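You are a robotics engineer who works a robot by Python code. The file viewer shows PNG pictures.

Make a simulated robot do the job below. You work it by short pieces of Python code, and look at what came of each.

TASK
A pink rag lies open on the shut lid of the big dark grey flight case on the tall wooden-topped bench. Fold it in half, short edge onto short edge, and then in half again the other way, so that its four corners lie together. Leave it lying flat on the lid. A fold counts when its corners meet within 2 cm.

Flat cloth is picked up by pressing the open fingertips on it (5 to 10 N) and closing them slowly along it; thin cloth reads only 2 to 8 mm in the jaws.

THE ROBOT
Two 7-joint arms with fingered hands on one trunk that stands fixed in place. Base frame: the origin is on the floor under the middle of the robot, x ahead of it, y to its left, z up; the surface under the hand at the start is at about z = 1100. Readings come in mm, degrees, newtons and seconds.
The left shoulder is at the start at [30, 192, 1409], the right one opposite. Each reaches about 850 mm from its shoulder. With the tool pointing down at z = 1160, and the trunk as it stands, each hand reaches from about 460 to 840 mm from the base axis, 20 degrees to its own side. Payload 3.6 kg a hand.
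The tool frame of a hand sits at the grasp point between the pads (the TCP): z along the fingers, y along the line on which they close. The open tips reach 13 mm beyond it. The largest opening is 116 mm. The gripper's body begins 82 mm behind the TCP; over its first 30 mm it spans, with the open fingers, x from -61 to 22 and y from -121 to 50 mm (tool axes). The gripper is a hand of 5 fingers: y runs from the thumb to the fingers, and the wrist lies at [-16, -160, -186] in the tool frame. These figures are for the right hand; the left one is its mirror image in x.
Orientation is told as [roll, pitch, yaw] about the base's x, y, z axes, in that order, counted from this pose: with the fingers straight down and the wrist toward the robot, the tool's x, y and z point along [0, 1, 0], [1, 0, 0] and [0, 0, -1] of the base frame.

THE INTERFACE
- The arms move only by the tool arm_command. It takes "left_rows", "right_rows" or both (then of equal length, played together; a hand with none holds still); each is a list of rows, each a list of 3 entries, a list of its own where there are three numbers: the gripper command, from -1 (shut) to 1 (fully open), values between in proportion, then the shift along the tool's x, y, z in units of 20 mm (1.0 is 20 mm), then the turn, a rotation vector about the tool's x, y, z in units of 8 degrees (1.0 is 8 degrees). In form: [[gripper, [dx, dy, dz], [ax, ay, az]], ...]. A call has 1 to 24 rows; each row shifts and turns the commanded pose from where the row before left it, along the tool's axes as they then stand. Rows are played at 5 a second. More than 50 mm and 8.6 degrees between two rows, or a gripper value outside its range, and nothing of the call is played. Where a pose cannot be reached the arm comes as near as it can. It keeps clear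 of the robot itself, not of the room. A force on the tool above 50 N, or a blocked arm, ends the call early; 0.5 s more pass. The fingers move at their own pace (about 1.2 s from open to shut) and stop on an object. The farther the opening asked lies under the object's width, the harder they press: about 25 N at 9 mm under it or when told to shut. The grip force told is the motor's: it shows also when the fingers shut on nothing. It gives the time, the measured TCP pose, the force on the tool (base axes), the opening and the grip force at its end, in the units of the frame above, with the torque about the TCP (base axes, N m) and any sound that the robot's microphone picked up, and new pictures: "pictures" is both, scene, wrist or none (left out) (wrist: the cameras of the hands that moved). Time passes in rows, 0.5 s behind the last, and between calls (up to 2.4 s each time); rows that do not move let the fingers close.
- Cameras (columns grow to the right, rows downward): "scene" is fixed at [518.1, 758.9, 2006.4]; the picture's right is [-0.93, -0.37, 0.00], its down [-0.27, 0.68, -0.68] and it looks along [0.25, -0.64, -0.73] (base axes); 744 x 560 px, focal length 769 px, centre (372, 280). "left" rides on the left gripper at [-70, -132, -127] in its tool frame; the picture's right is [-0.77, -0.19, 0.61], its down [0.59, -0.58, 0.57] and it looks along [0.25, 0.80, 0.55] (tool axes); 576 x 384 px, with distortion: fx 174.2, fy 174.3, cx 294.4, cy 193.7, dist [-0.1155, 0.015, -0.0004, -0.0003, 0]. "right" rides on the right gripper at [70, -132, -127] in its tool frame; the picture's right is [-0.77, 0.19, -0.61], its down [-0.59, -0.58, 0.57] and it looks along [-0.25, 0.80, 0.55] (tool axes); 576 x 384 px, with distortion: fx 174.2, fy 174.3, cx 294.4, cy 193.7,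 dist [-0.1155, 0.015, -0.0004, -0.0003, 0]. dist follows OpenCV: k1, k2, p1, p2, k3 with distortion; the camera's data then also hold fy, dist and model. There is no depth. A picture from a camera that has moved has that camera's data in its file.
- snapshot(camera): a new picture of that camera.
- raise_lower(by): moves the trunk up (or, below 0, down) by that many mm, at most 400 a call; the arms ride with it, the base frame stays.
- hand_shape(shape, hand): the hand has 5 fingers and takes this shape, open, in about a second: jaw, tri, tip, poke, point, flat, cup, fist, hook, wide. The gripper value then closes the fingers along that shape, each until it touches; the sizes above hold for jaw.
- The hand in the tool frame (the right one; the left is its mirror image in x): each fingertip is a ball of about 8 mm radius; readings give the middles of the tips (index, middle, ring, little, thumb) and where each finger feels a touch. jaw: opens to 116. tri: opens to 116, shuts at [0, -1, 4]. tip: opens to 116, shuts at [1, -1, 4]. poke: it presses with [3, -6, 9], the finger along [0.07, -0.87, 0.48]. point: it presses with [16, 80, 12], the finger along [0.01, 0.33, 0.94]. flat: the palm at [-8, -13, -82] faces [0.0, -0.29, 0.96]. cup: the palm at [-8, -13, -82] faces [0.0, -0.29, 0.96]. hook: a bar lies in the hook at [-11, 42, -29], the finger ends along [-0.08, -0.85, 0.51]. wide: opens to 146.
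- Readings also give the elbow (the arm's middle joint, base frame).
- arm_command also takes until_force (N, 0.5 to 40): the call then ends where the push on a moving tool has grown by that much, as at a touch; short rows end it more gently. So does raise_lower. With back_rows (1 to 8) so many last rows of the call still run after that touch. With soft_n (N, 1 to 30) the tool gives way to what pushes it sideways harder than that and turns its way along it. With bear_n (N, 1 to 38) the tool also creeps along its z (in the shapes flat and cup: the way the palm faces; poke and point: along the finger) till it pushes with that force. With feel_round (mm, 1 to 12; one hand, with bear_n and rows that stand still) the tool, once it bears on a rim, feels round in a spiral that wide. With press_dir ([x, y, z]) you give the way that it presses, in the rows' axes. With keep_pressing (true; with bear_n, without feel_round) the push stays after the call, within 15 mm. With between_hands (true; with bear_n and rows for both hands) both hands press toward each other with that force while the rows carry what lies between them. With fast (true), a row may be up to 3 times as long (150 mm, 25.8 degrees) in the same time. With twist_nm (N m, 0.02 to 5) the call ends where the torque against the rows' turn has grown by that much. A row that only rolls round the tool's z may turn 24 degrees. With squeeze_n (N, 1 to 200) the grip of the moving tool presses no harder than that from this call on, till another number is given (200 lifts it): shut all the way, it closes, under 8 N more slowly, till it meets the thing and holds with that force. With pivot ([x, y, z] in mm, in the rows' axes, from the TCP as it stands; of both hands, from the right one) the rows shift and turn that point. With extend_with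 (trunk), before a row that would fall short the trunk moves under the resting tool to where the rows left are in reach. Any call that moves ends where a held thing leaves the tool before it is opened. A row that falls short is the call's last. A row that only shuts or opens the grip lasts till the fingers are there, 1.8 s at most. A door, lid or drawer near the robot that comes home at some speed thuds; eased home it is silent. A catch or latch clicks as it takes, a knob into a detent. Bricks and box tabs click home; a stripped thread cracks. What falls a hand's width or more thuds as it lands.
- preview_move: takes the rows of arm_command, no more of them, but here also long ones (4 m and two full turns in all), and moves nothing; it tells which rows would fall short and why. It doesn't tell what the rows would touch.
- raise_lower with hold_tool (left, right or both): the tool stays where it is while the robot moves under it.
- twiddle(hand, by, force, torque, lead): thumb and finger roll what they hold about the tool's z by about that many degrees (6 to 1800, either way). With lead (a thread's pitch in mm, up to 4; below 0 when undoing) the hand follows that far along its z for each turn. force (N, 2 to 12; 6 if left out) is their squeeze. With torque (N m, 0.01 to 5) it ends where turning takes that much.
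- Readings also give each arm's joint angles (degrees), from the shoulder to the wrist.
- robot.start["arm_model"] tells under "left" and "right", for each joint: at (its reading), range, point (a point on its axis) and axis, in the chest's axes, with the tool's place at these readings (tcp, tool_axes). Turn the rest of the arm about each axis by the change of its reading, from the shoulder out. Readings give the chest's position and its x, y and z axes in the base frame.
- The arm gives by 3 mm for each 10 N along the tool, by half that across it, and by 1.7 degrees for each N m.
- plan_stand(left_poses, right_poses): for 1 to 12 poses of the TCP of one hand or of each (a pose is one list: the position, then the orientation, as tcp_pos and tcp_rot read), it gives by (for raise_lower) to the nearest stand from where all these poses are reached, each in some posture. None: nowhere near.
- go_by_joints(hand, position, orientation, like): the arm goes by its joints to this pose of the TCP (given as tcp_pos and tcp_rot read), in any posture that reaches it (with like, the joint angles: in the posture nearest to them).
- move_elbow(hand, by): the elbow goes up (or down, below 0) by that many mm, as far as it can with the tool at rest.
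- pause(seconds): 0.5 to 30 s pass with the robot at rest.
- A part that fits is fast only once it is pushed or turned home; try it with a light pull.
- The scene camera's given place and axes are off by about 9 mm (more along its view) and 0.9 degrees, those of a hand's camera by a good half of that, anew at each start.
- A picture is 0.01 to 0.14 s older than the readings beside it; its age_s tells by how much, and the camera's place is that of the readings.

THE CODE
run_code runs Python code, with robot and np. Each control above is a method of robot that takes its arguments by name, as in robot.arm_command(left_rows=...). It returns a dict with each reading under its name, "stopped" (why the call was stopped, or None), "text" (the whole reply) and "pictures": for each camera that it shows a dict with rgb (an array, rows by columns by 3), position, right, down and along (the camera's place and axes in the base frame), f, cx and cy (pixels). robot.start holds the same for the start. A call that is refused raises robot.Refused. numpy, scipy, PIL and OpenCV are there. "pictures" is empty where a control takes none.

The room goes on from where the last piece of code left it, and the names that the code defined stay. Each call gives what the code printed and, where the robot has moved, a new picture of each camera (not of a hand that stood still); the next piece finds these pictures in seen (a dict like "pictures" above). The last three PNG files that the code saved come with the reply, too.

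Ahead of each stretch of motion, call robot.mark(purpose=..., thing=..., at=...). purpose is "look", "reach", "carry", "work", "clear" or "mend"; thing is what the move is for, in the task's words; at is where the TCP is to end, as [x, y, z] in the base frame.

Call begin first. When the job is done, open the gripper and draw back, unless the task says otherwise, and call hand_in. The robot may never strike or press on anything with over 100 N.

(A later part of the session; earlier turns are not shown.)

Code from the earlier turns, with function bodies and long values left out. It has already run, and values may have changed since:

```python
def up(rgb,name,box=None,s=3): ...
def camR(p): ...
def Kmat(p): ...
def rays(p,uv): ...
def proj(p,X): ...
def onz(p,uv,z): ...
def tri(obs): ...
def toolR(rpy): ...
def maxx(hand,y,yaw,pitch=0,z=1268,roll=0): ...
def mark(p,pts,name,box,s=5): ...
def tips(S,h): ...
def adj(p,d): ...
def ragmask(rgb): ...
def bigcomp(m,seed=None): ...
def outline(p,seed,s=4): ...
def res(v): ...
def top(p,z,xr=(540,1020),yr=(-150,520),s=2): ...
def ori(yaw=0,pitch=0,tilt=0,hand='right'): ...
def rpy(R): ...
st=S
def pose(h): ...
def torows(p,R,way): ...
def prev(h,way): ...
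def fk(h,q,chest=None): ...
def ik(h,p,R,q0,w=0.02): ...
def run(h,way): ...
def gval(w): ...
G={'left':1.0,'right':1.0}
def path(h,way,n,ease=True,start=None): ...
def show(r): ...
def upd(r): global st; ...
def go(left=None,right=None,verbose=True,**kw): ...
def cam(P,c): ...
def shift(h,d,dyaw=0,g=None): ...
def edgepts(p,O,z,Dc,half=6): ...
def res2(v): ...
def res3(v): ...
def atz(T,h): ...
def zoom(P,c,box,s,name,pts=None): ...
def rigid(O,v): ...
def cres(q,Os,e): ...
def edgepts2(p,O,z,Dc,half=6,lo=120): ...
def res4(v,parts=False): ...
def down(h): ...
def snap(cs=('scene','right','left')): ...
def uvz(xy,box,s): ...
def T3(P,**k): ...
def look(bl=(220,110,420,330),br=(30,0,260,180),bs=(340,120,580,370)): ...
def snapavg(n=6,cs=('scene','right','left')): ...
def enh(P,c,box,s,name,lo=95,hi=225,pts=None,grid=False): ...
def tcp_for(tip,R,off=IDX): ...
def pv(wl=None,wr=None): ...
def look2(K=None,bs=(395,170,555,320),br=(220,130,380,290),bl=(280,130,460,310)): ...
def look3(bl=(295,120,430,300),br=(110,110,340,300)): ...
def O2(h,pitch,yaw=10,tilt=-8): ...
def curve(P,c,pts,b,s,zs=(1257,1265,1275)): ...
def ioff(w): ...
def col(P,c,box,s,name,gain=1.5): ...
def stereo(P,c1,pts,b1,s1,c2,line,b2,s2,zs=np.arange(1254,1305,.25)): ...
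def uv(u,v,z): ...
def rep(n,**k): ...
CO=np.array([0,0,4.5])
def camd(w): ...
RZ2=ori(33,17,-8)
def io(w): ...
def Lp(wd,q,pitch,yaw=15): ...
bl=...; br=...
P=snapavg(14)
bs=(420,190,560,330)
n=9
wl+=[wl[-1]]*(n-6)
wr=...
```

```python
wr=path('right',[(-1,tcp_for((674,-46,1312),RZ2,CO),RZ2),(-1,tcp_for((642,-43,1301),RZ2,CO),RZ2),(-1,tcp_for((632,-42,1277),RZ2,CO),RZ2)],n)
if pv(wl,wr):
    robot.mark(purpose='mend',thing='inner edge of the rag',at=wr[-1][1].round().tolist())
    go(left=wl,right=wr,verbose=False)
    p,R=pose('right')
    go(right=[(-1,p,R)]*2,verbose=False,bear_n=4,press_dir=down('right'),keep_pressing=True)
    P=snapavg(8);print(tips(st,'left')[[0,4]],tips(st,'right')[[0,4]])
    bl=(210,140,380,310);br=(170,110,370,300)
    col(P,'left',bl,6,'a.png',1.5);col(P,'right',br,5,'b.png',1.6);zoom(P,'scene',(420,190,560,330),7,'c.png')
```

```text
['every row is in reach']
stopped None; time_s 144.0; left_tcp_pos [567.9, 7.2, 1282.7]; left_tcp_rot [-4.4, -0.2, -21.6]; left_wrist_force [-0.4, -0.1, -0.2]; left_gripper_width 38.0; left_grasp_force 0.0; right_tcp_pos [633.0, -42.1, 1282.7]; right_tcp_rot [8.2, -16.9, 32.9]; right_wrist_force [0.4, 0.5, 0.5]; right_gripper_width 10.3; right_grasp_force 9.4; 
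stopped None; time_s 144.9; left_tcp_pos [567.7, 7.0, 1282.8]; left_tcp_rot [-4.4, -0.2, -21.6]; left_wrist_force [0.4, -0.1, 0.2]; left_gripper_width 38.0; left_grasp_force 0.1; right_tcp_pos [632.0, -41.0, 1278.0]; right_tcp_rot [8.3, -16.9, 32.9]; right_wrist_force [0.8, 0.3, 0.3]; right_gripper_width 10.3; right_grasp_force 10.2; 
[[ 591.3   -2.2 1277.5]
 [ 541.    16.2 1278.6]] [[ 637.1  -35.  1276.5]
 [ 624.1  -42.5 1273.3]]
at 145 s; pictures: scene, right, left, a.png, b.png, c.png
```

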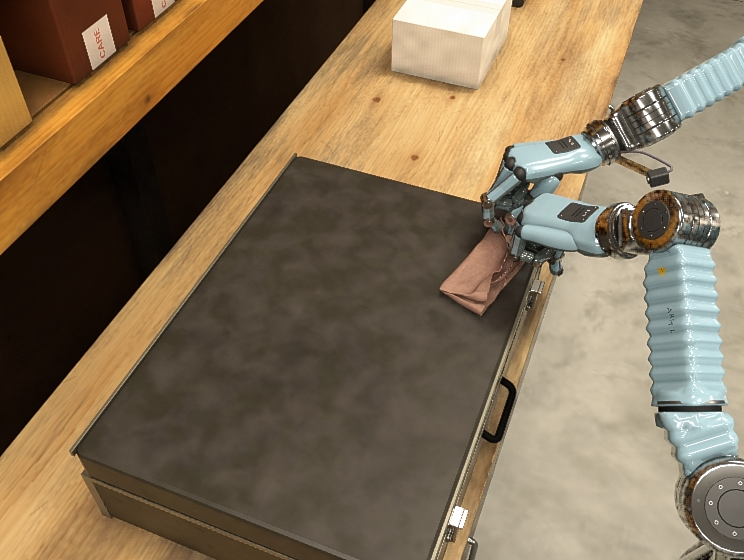

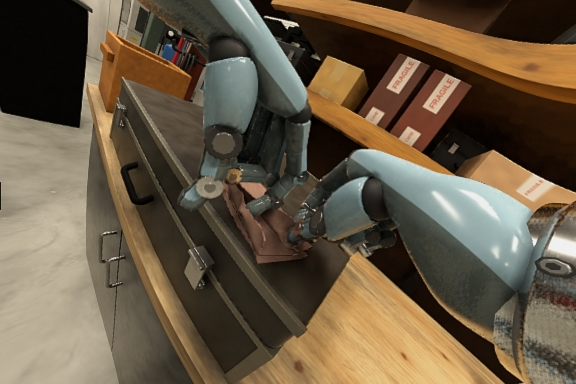

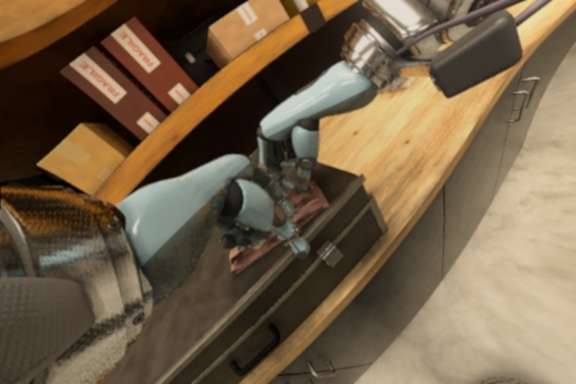

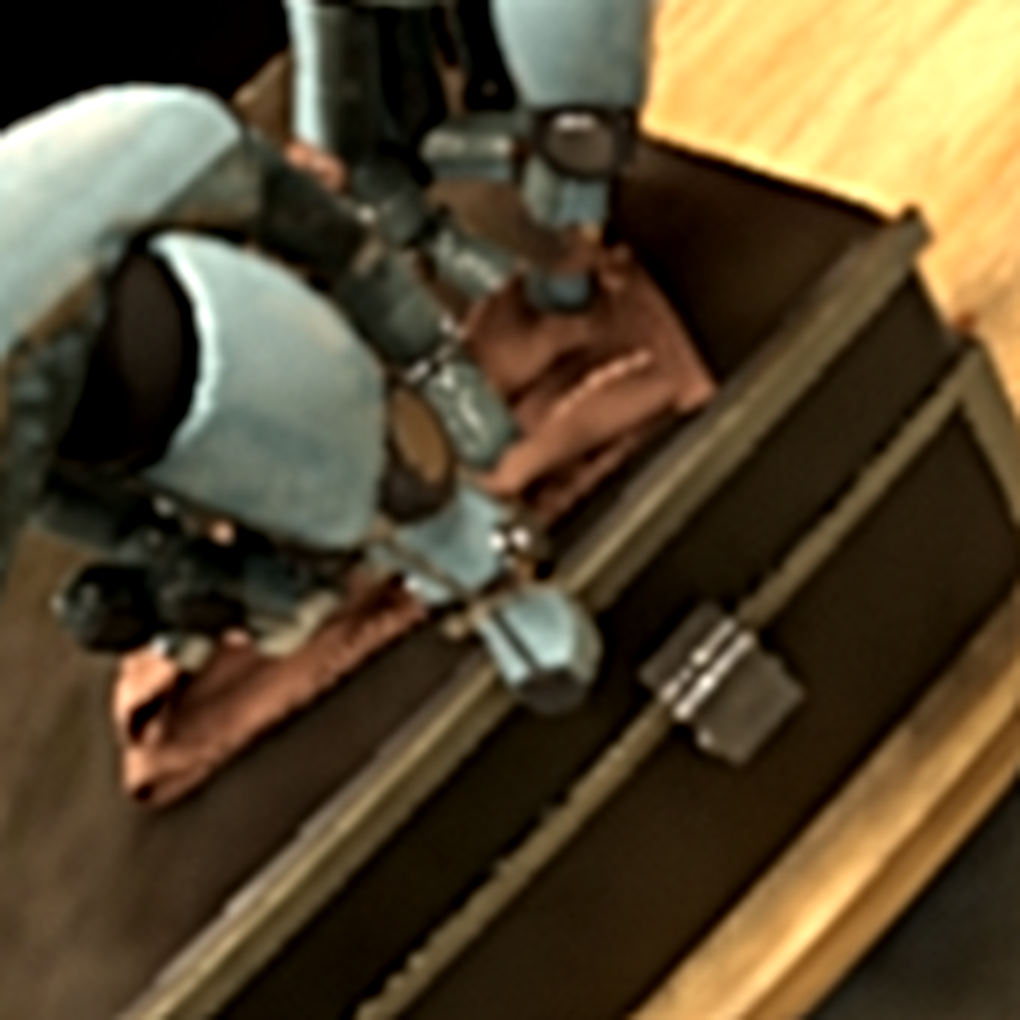

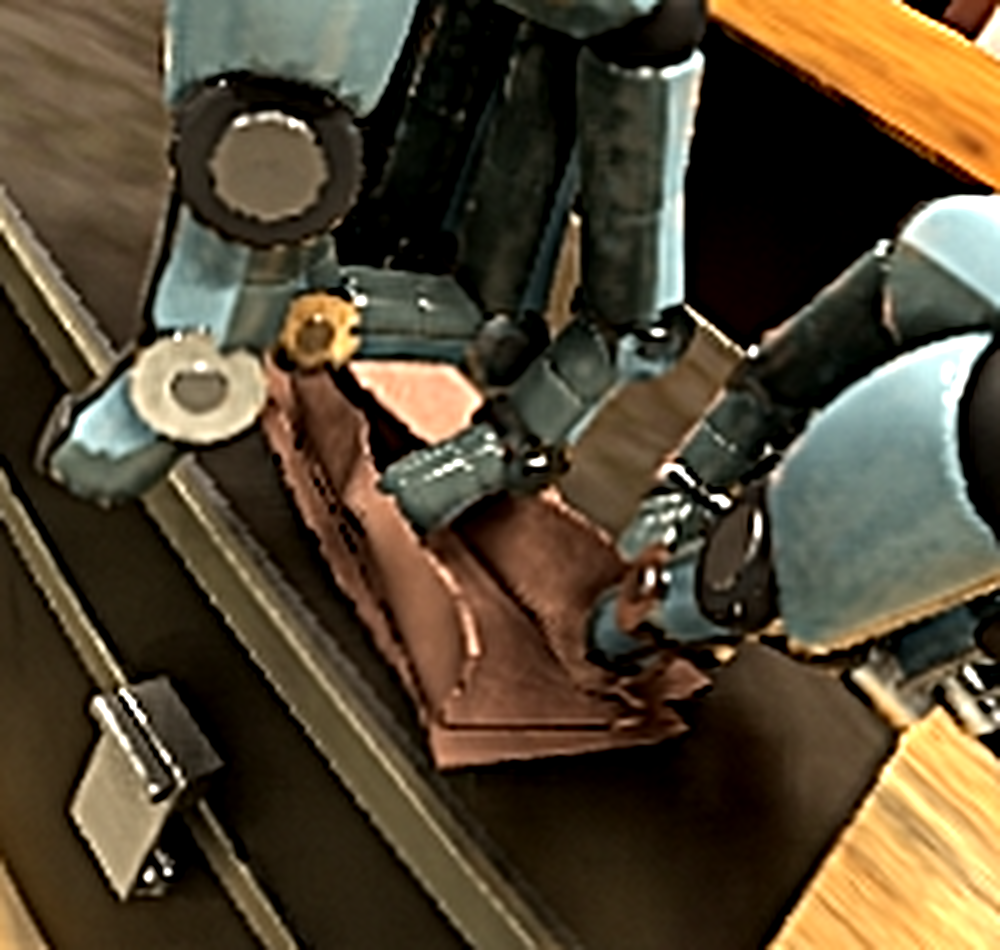

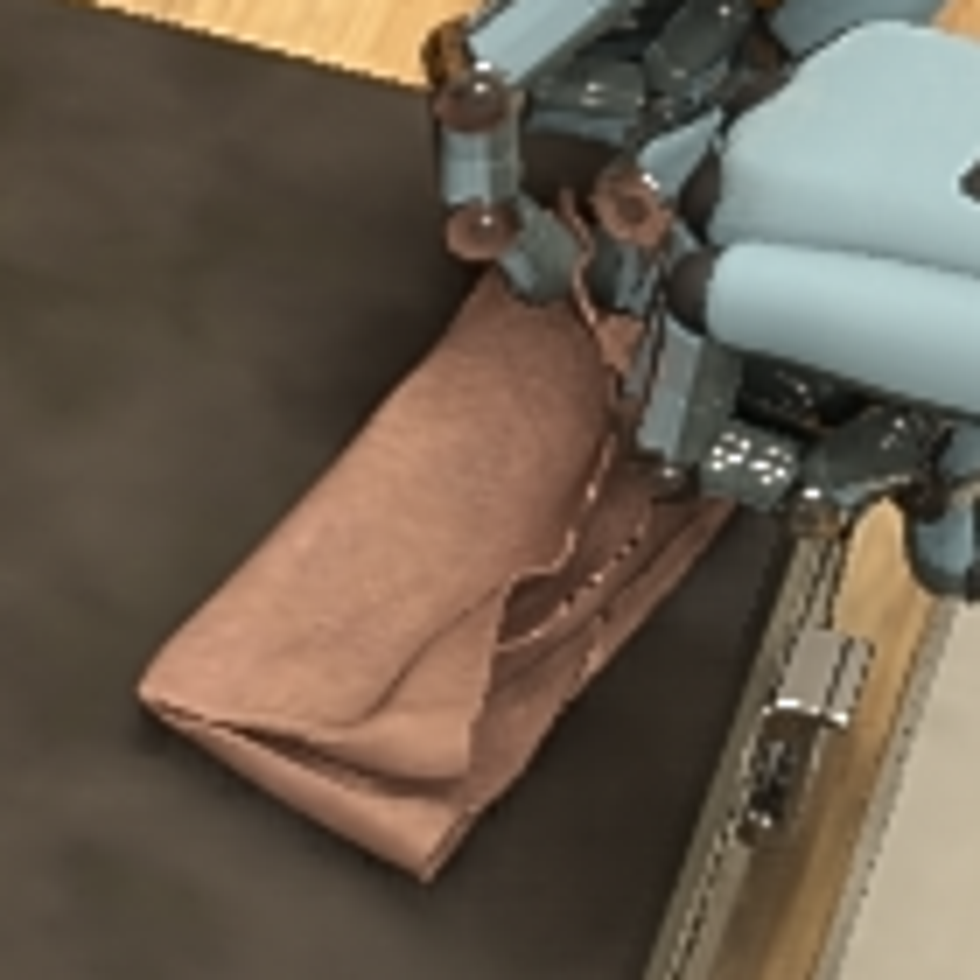

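```python
P=snapavg(14)
rep('c1 crease end',left=((678,402),bl,6),right=((437,722),br,5))
rep('c1 corner',left=((650,353),bl,6),right=((470,685),br,5))
rep('near corner R',left=((715,390),bl,6),right=((440,768),br,5))
rep('near L',left=((145,800),bl,6),scene=((428,880),bs,7))
curve(P,'right',[(437,722),(400,640),(365,545),(350,500),(688,728),(708,680)],br,5,zs=(1258,1262,1266))
col(P,'right',(225,180,320,275),11,'a.png',1.9);col(P,'left',(275,175,340,230),16,'b.png',1.7)
```

```text
c1 crease end [ 582.3  -39.3 1256.4] 0.3 u,v 545.2 -207.6
c1 corner [ 581.6  -41.3 1270.6] 1.4 u,v 543.9 -209.3
near corner R [ 577.5  -46.5 1255. ] 0.2 u,v 538.5 -213.1
near L [ 616.3  116.5 1258.5] 1.0 u,v 623.2 -68.6
right (437, 722) [array([ 581.1,  -39.9, 1258. ]), array([ 576.9,  -41.6, 1262. ]), array([ 572.8,  -43.3, 1266. ])]
right (400, 640) [array([ 587.1,  -22. , 1258. ]), array([ 582.8,  -24.4, 1262. ]), array([ 578.4,  -26.7, 1266. ])]
right (365, 545) [array([ 597.,    2., 1258.]), array([ 592.2,   -1.3, 1262. ]), array([ 587.5,   -4.5, 1266. ])]
right (350, 500) [array([ 602.7,   15.1, 1258. ]), array([ 597.8,   11.4, 1262. ]), array([ 592.8,    7.7, 1266. ])]
right (688, 728) [array([ 637.2,  -66.6, 1258. ]), array([ 631. ,  -67.3, 1262. ]), array([ 624.7,  -68. , 1266. ])]
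right (708, 680) [array([ 658.2,  -60.5, 1258. ]), array([ 651.2,  -61.4, 1262. ]), array([ 644.2,  -62.4, 1266. ])]
at 145 s; pictures: a.png, b.png
```

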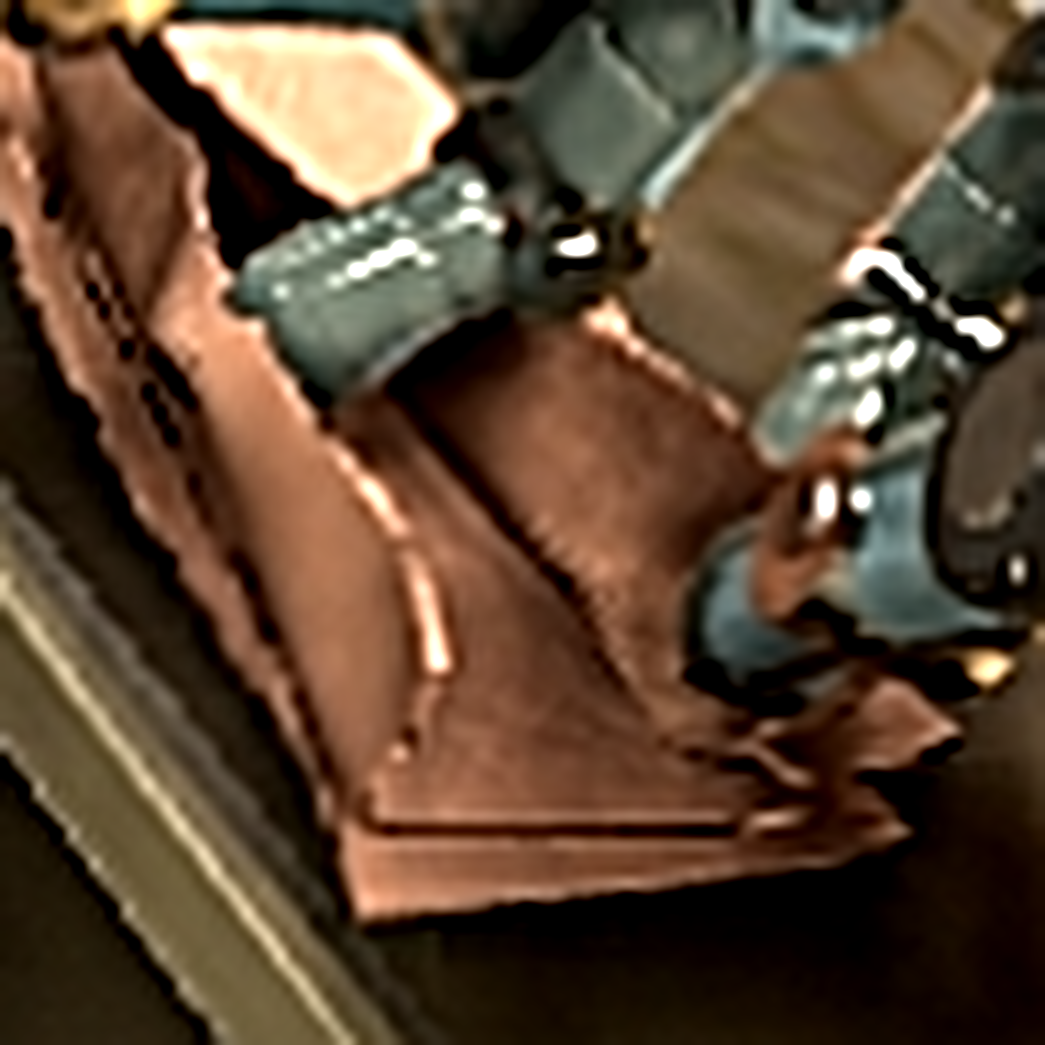

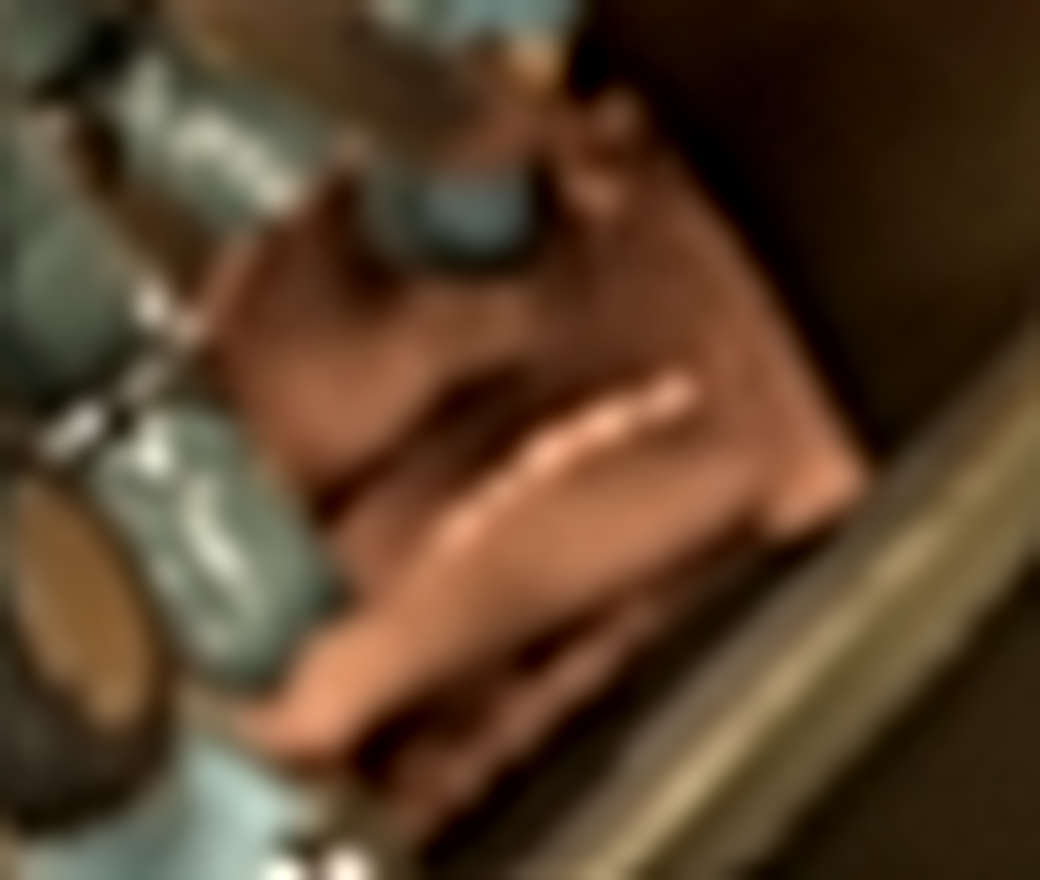

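```python
RZ3=ori(26,17,-8)
p,R=pose('left');g=G['left']
wl=[(g,p+np.array(d),R) for d in [(2,-.5,3),(7,-1.8,5),(13,-3.2,5),(18,-4.5,3.5),(20,-5,1),(18,-4.5,0),(18,-4.5,0),(18,-4.5,0)]]
Rm=ori(29,17,-8)
wr=[(-1,tcp_for(q,R_,CO),R_) for q,R_ in [((635,-43,1281),RZ2),((641,-45,1287),Rm),((645,-47,1290),RZ3),((644,-47,1290),RZ3),((640,-47,1287),RZ3),((637,-46.5,1282),RZ3),((635.5,-46,1276),RZ3),((635,-46,1272),RZ3)]]
if pv(wl,wr):
    robot.mark(purpose='mend',thing='inner edge of the rag',at=wr[-1][1].round().tolist())
    go(left=wl,right=wr,verbose=False)
    p,R=pose('right')
    go(right=[(-1,p,R)]*4,verbose=False,bear_n=4,press_dir=down('right'),keep_pressing=True)
    P=snapavg(10);print(tips(st,'left')[[0,4]],tips(st,'right')[[0,4]])
    bl=(210,140,380,310);br=(170,110,370,300)
    col(P,'left',bl,6,'a.png',1.5);col(P,'right',br,5,'b.png',1.7);zoom(P,'scene',(420,190,560,330),7,'c.png')
```

```text
['every row is in reach']
stopped None; time_s 147.2; left_tcp_pos [588.1, 2.2, 1282.8]; left_tcp_rot [-4.4, -0.2, -21.6]; left_wrist_force [-0.4, 0.2, 0.5]; left_gripper_width 38.0; left_grasp_force 0.0; right_tcp_pos [635.6, -47.4, 1276.3]; right_tcp_rot [7.9, -17.1, 26.2]; right_wrist_force [-0.2, -0.5, 0.4]; right_gripper_width 10.3; right_grasp_force 9.6; 
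stopped None; time_s 148.3; left_tcp_pos [587.8, 2.1, 1283.0]; left_tcp_rot [-4.4, -0.3, -21.6]; left_wrist_force [0.1, 0.5, 0.7]; left_gripper_width 38.0; left_grasp_force 0.0; right_tcp_pos [634.6, -47.9, 1274.6]; right_tcp_rot [7.9, -17.3, 26.0]; right_wrist_force [0.8, 1.0, 4.2]; right_gripper_width 10.3; right_grasp_force 9.9; 
[[ 611.4   -7.1 1277.7]
 [ 561.2   11.3 1278.7]] [[ 640.4  -42.6 1273.2]
 [ 626.6  -48.4 1269.9]]
at 148 s; pictures: scene, right, left, a.png, b.png, c.png
```

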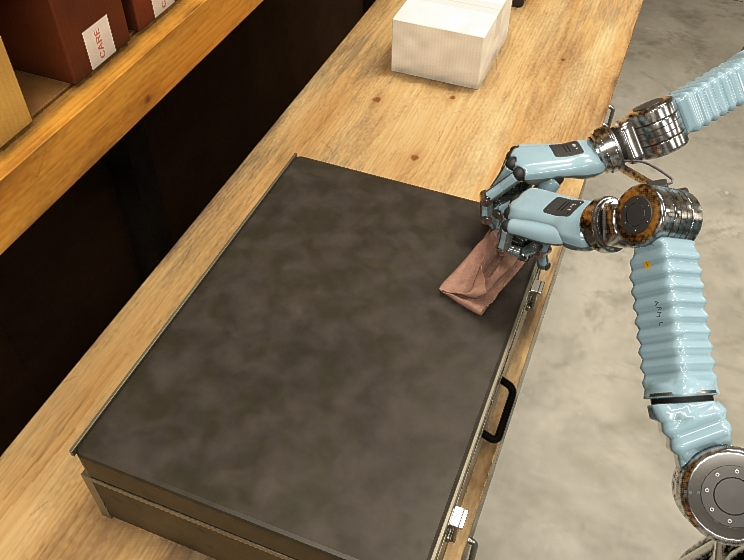

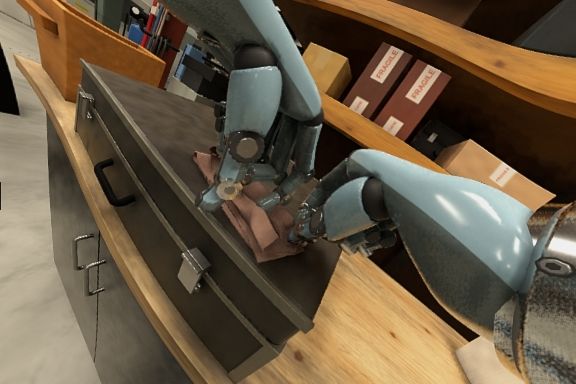

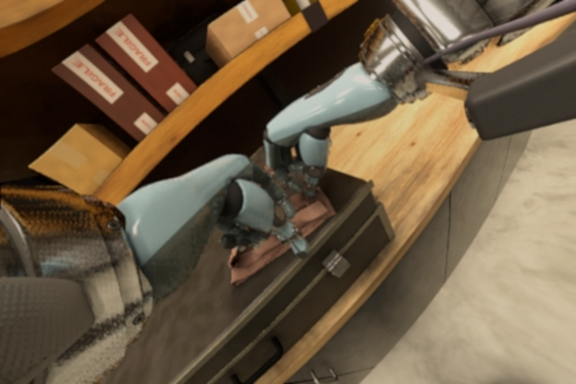

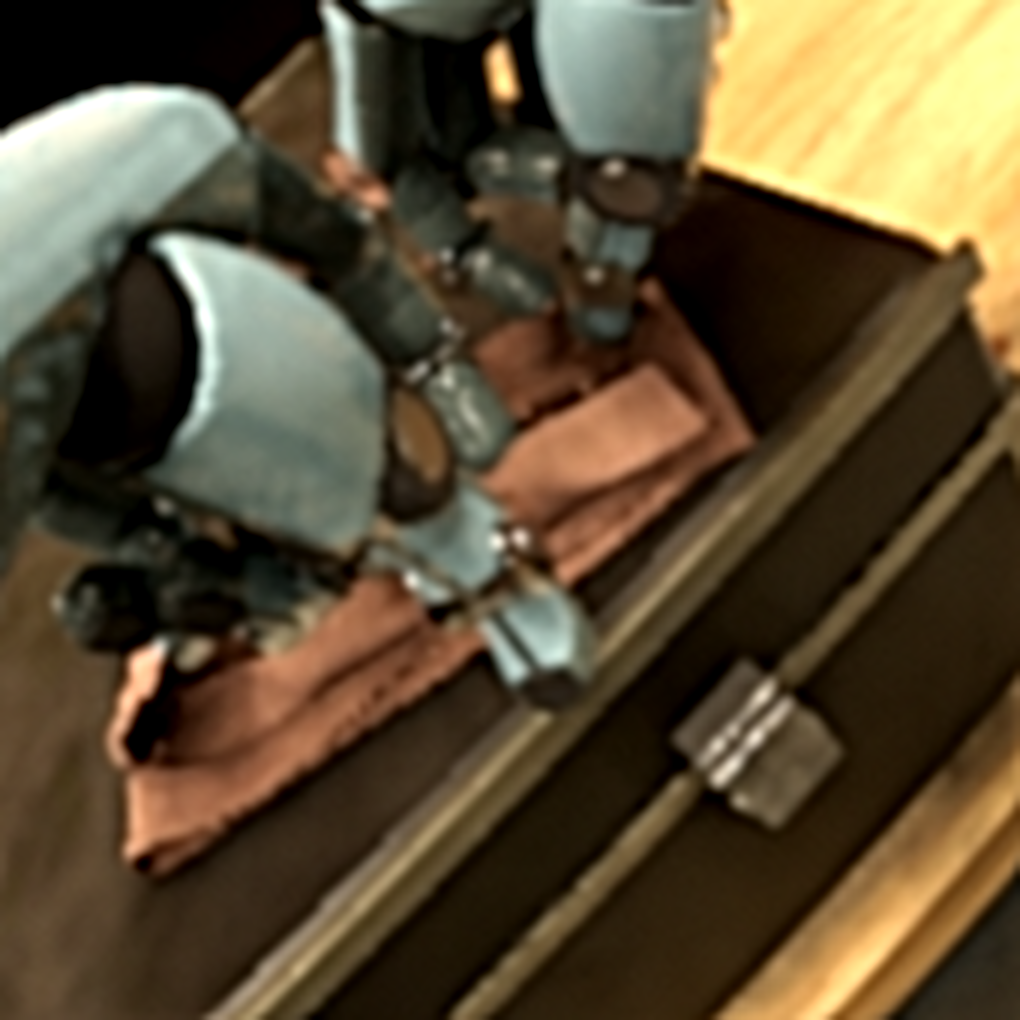

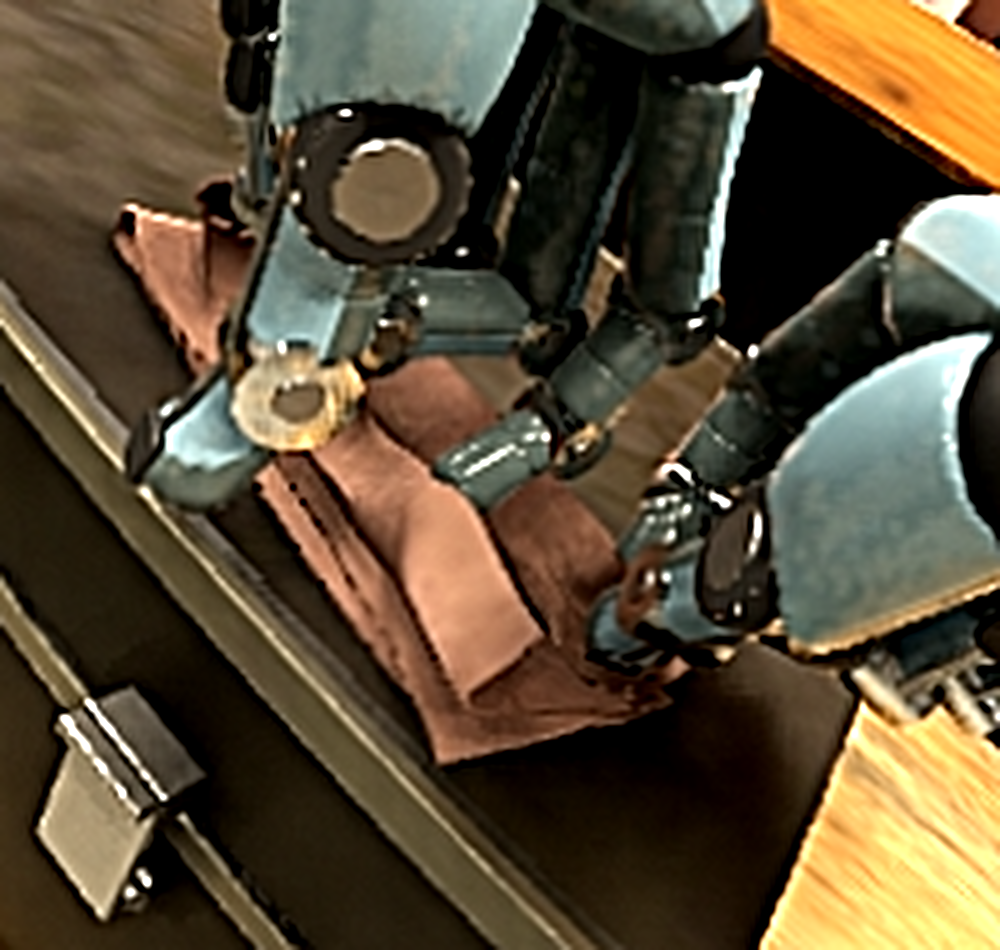

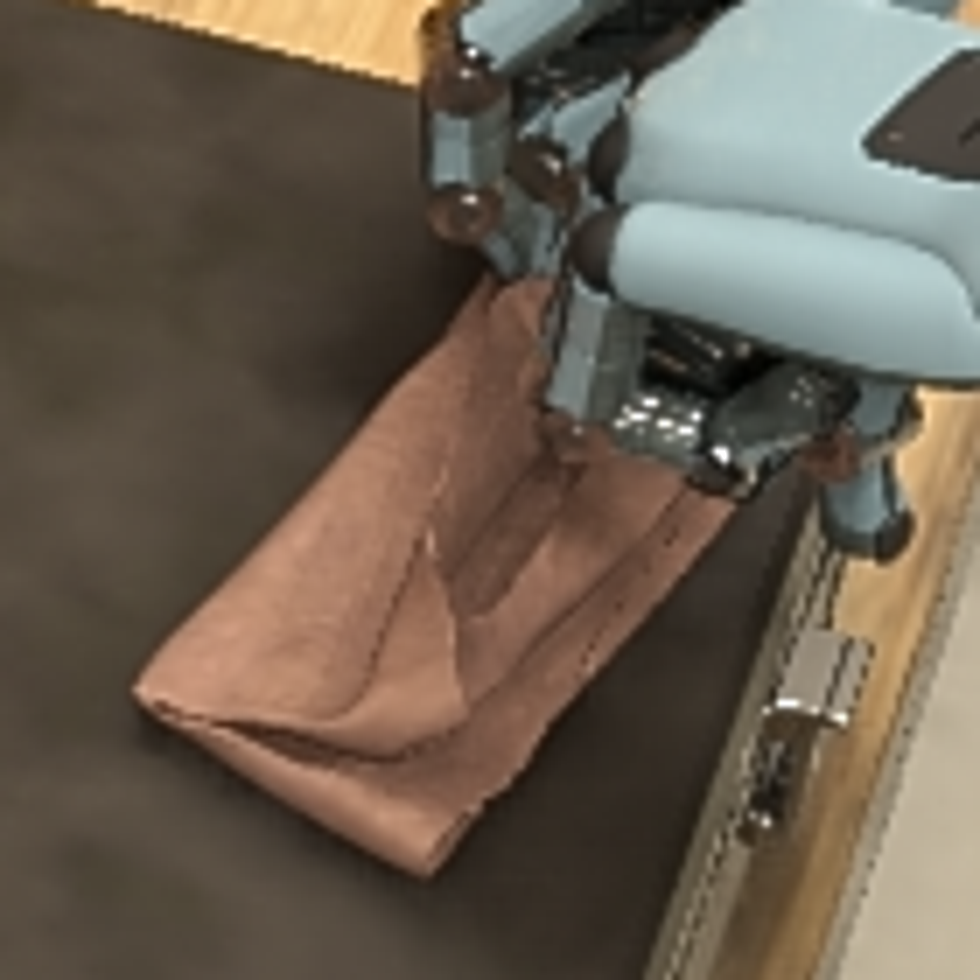

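```python
rep('c1 crease end',left=((708,420),bl,6),right=((468,697),br,5))
rep('c1 corner',left=((655,365),bl,6),right=((543,635),br,5))
rep('near corner R',left=((757,440),bl,6),right=((440,765),br,5))
rep('near L',left=((145,870),bl,6),scene=((430,880),bs,7))
curve(P,'right',[(468,697),(430,630),(398,565),(340,495),(440,765),(360,625),(260,480),(672,702)],br,5,zs=(1258,1262,1266))
col(P,'right',(225,180,320,275),11,'a.png',1.9)
```

```text
c1 crease end [ 576.6  -41.  1269.9] 0.7 u,v 539.3 -207.6
c1 corner [ 588.3  -42.3 1279.7] 0.3 u,v 550.1 -212.3
near corner R [ 571.2  -45.1 1261.3] 0.9 u,v 532.9 -209.9
near L [ 616.4  116.1 1258.7] 1.5 u,v 623.1 -69.0
right (468, 697) [array([ 589.8,  -37.5, 1258. ]), array([ 585.1,  -38.7, 1262. ]), array([ 580.3,  -39.8, 1266. ])]
right (430, 630) [array([ 595.6,  -22.6, 1258. ]), array([ 590.6,  -24.4, 1262. ]), array([ 585.7,  -26.1, 1266. ])]
right (398, 565) [array([ 602.8,   -6.9, 1258. ]), array([ 597.6,   -9.3, 1262. ]), array([ 592.3,  -11.6, 1266. ])]
right (340, 495) [array([ 605.7,   14.1, 1258. ]), array([ 600.3,   10.9, 1262. ]), array([ 595. ,    7.7, 1266. ])]
right (440, 765) [array([ 573.5,  -44.2, 1258. ]), array([ 569.4,  -45.2, 1262. ]), array([ 565.3,  -46.1, 1266. ])]
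right (360, 625) [array([ 583. ,  -15.6, 1258. ]), array([ 578.5,  -17.6, 1262. ]), array([ 574. ,  -19.7, 1266. ])]
right (260, 480) [array([ 590.7,   22.7, 1258. ]), array([ 585.9,   19.2, 1262. ]), array([ 581.2,   15.7, 1266. ])]
right (672, 702) [array([ 634.8,  -64. , 1258. ]), array([ 628.3,  -64.1, 1262. ]), array([ 621.8,  -64.3, 1266. ])]
at 148 s; pictures: a.png
```

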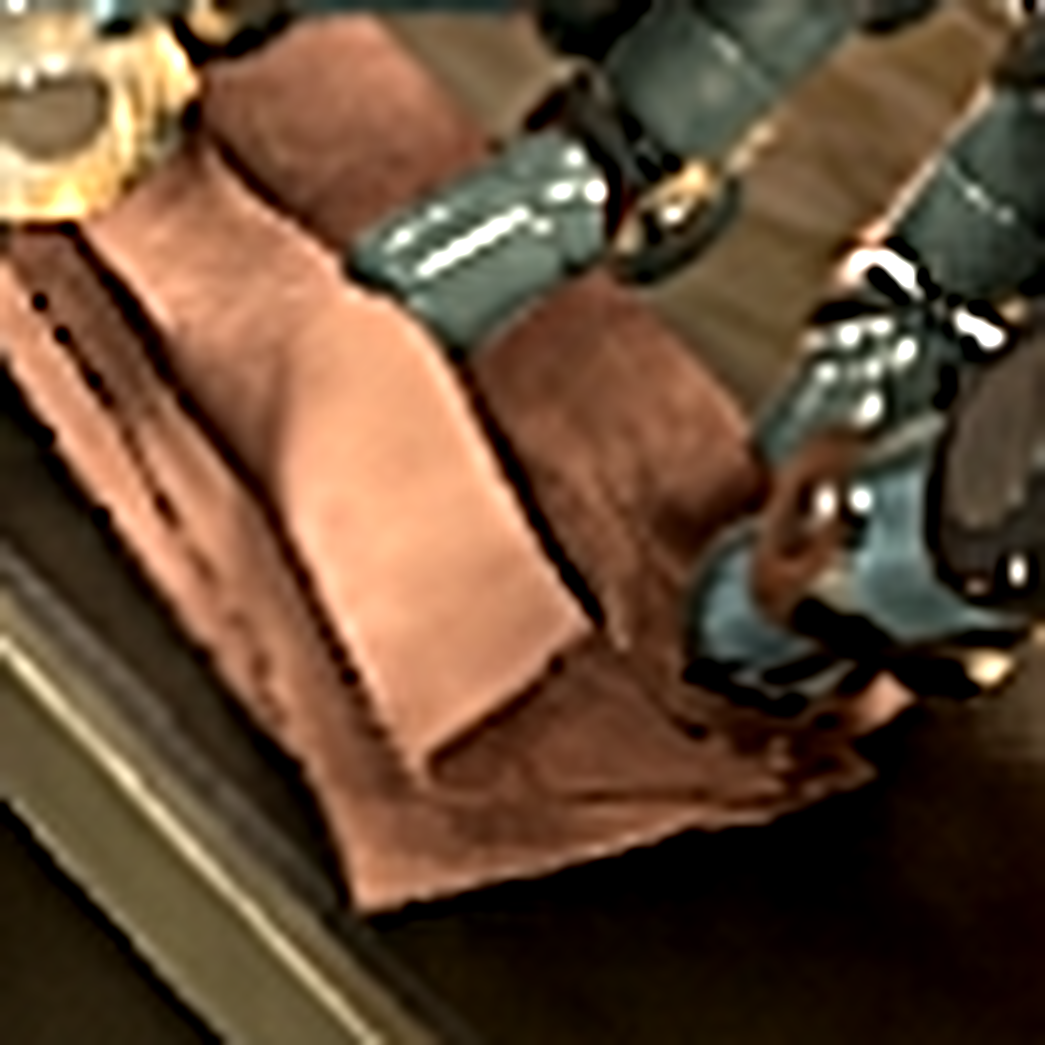

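```python
p,R=pose('left');g=G['left']
wl=[(g,p+np.array(d),R) for d in [(0,0,1),(1,0,5),(5,-1.2,9),(10,-2.5,10),(14,-3.5,9),(11,-2.7,8),(8,-2,8),(8,-2,8),(8,-2,8)]]
wr=[(-1,tcp_for(q,RZ3,CO),RZ3) for q in [(637,-46,1278),(644,-48,1287),(652,-50,1292),(655,-51,1294),(654,-51,1294),(647,-49.5,1292),(639,-47.5,1287),(635.5,-46.5,1279),(636,-46.5,1273)]]
if pv(wl,wr):
    robot.mark(purpose='mend',thing='inner edge of the rag',at=wr[-1][1].round().tolist())
    go(left=wl,right=wr,verbose=False)
    p,R=pose('right')
    go(right=[(-1,p,R)]*4,verbose=False,bear_n=4,press_dir=down('right'),keep_pressing=True)
    P=snapavg(10);print(tips(st,'left')[[0,4]],tips(st,'right')[[0,4]])
    col(P,'left',bl,6,'a.png',1.5);col(P,'right',br,5,'b.png',1.7);zoom(P,'scene',(420,190,560,330),7,'c.png')
```

```text
['every row is in reach']
stopped None; time_s 151.1; left_tcp_pos [594.2, 0.0, 1291.3]; left_tcp_rot [-4.4, -0.3, -21.6]; left_wrist_force [0.0, 0.0, -1.0]; left_gripper_width 38.0; left_grasp_force 0.1; right_tcp_pos [634.5, -48.3, 1275.1]; right_tcp_rot [7.9, -16.8, 26.2]; right_wrist_force [0.0, -0.3, 3.1]; right_gripper_width 10.3; right_grasp_force 10.3; 
stopped None; time_s 152.1; left_tcp_pos [594.1, 0.1, 1291.3]; left_tcp_rot [-4.4, -0.3, -21.6]; left_wrist_force [0.0, 0.2, 0.4]; left_gripper_width 38.0; left_grasp_force 0.0; right_tcp_pos [634.5, -48.3, 1274.9]; right_tcp_rot [7.9, -16.8, 26.2]; right_wrist_force [-0.5, -0.1, 3.6]; right_gripper_width 10.3; right_grasp_force 10.4; 
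[[ 617.7   -9.1 1286. ]
 [ 567.5    9.3 1287. ]] [[ 640.3  -43.  1273.4]
 [ 626.5  -48.9 1270.2]]
at 152 s; pictures: scene, left, a.png, b.png, c.png
```

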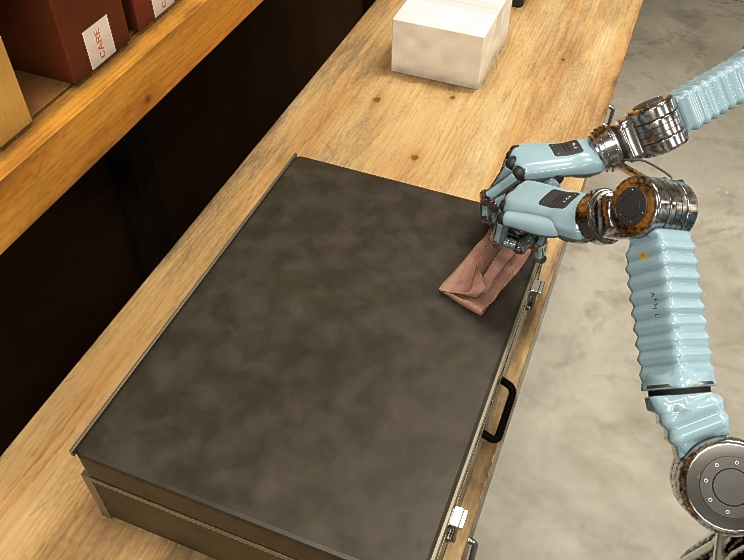

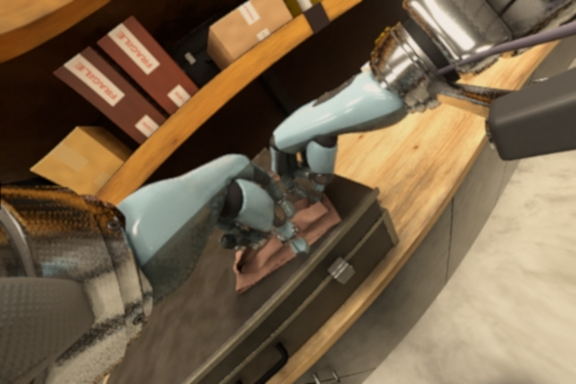

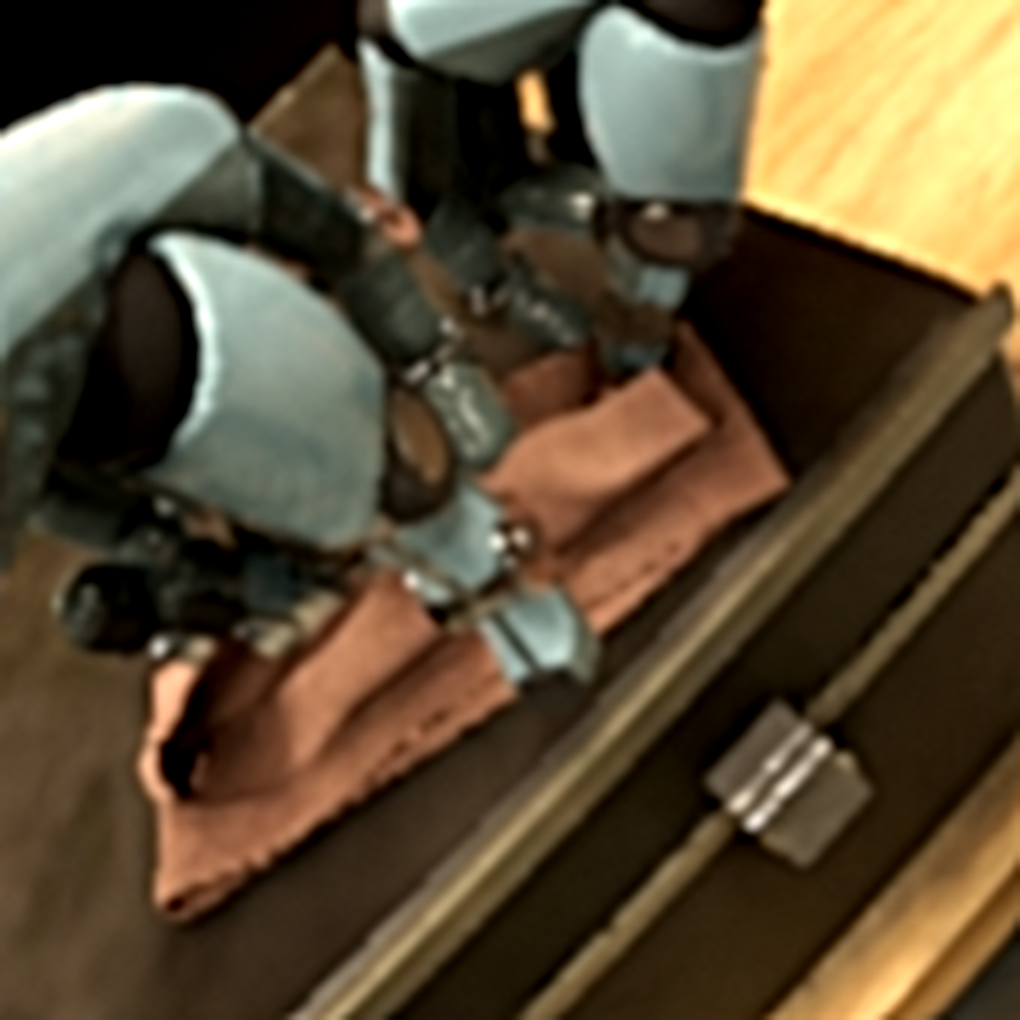

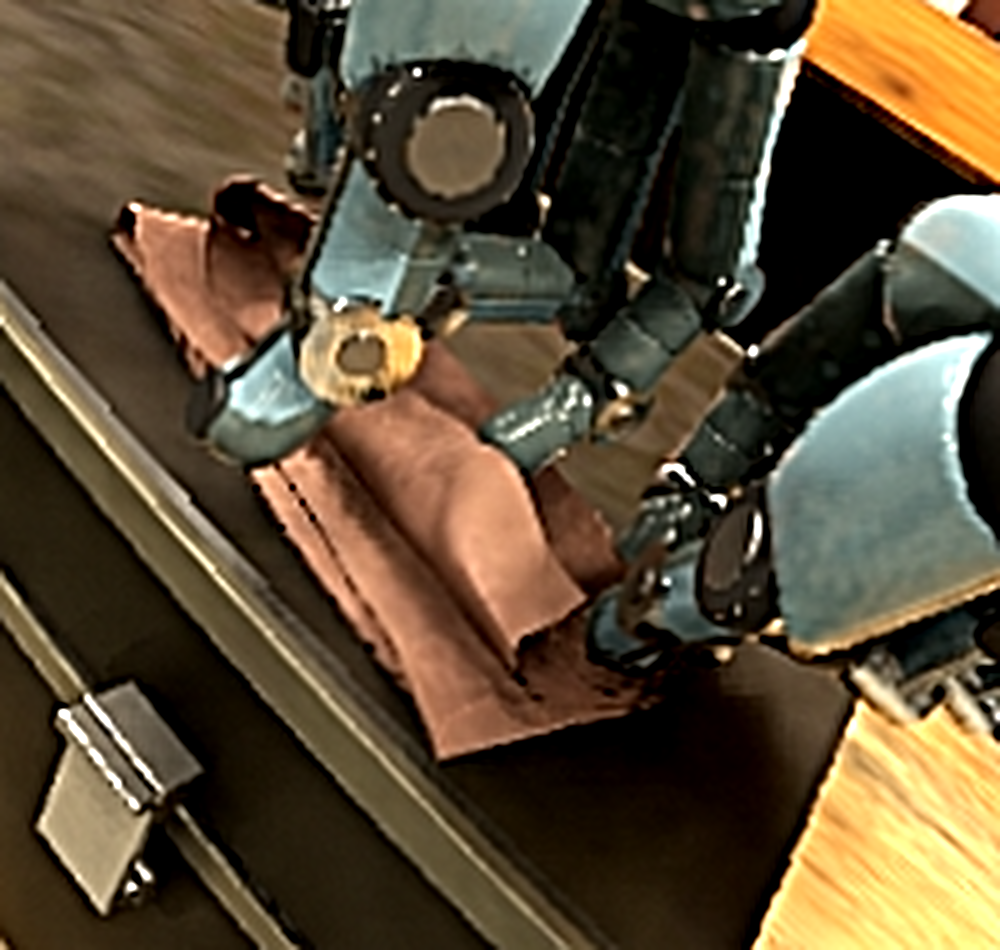

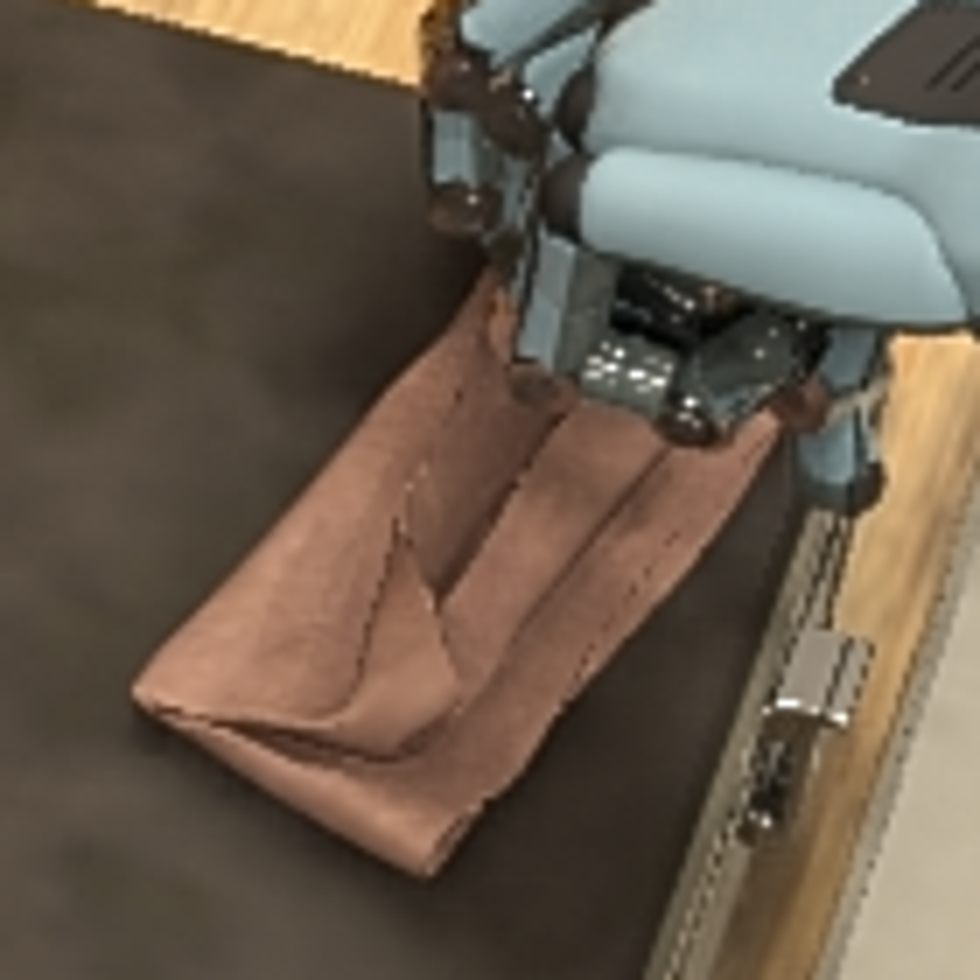

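```python
wl=path('left',[Lp(38,(614,1,1294),3,21),Lp(38,(609,10,1302),7,19),Lp(38,(604,19,1309),11,17)],7,ease=False)
if pv(wl):
    robot.mark(purpose='clear',thing='inner edge of the rag',at=wl[-1][1].round().tolist())
    go(left=wl,verbose=False)
    P=snapavg(10);print(tips(st,'left')[[0,4]],tips(st,'right')[[0,4]])
    bl=(230,160,400,330)
    col(P,'left',bl,6,'a.png',1.5);col(P,'right',br,5,'b.png',1.7);zoom(P,'scene',(420,190,560,330),7,'c.png')
```

```text
['every row is in reach']
stopped None; time_s 153.9; left_tcp_pos [578.2, 26.7, 1306.1]; left_tcp_rot [-4.6, -10.7, -17.3]; left_wrist_force [0.4, -0.8, -0.7]; left_gripper_width 39.2; left_grasp_force 0.1; right_tcp_pos [634.2, -46.5, 1274.9]; right_tcp_rot [8.0, -16.8, 26.2]; right_wrist_force [-0.3, 0.7, 3.1]; right_gripper_width 10.3; right_grasp_force 10.3; 
[[ 604.3   19.2 1306.2]
 [ 552.1   33.5 1296.8]] [[ 640.   -41.2 1273.4]
 [ 626.1  -47.1 1270.2]]
at 154 s; pictures: scene, left, a.png, b.png, c.png
```

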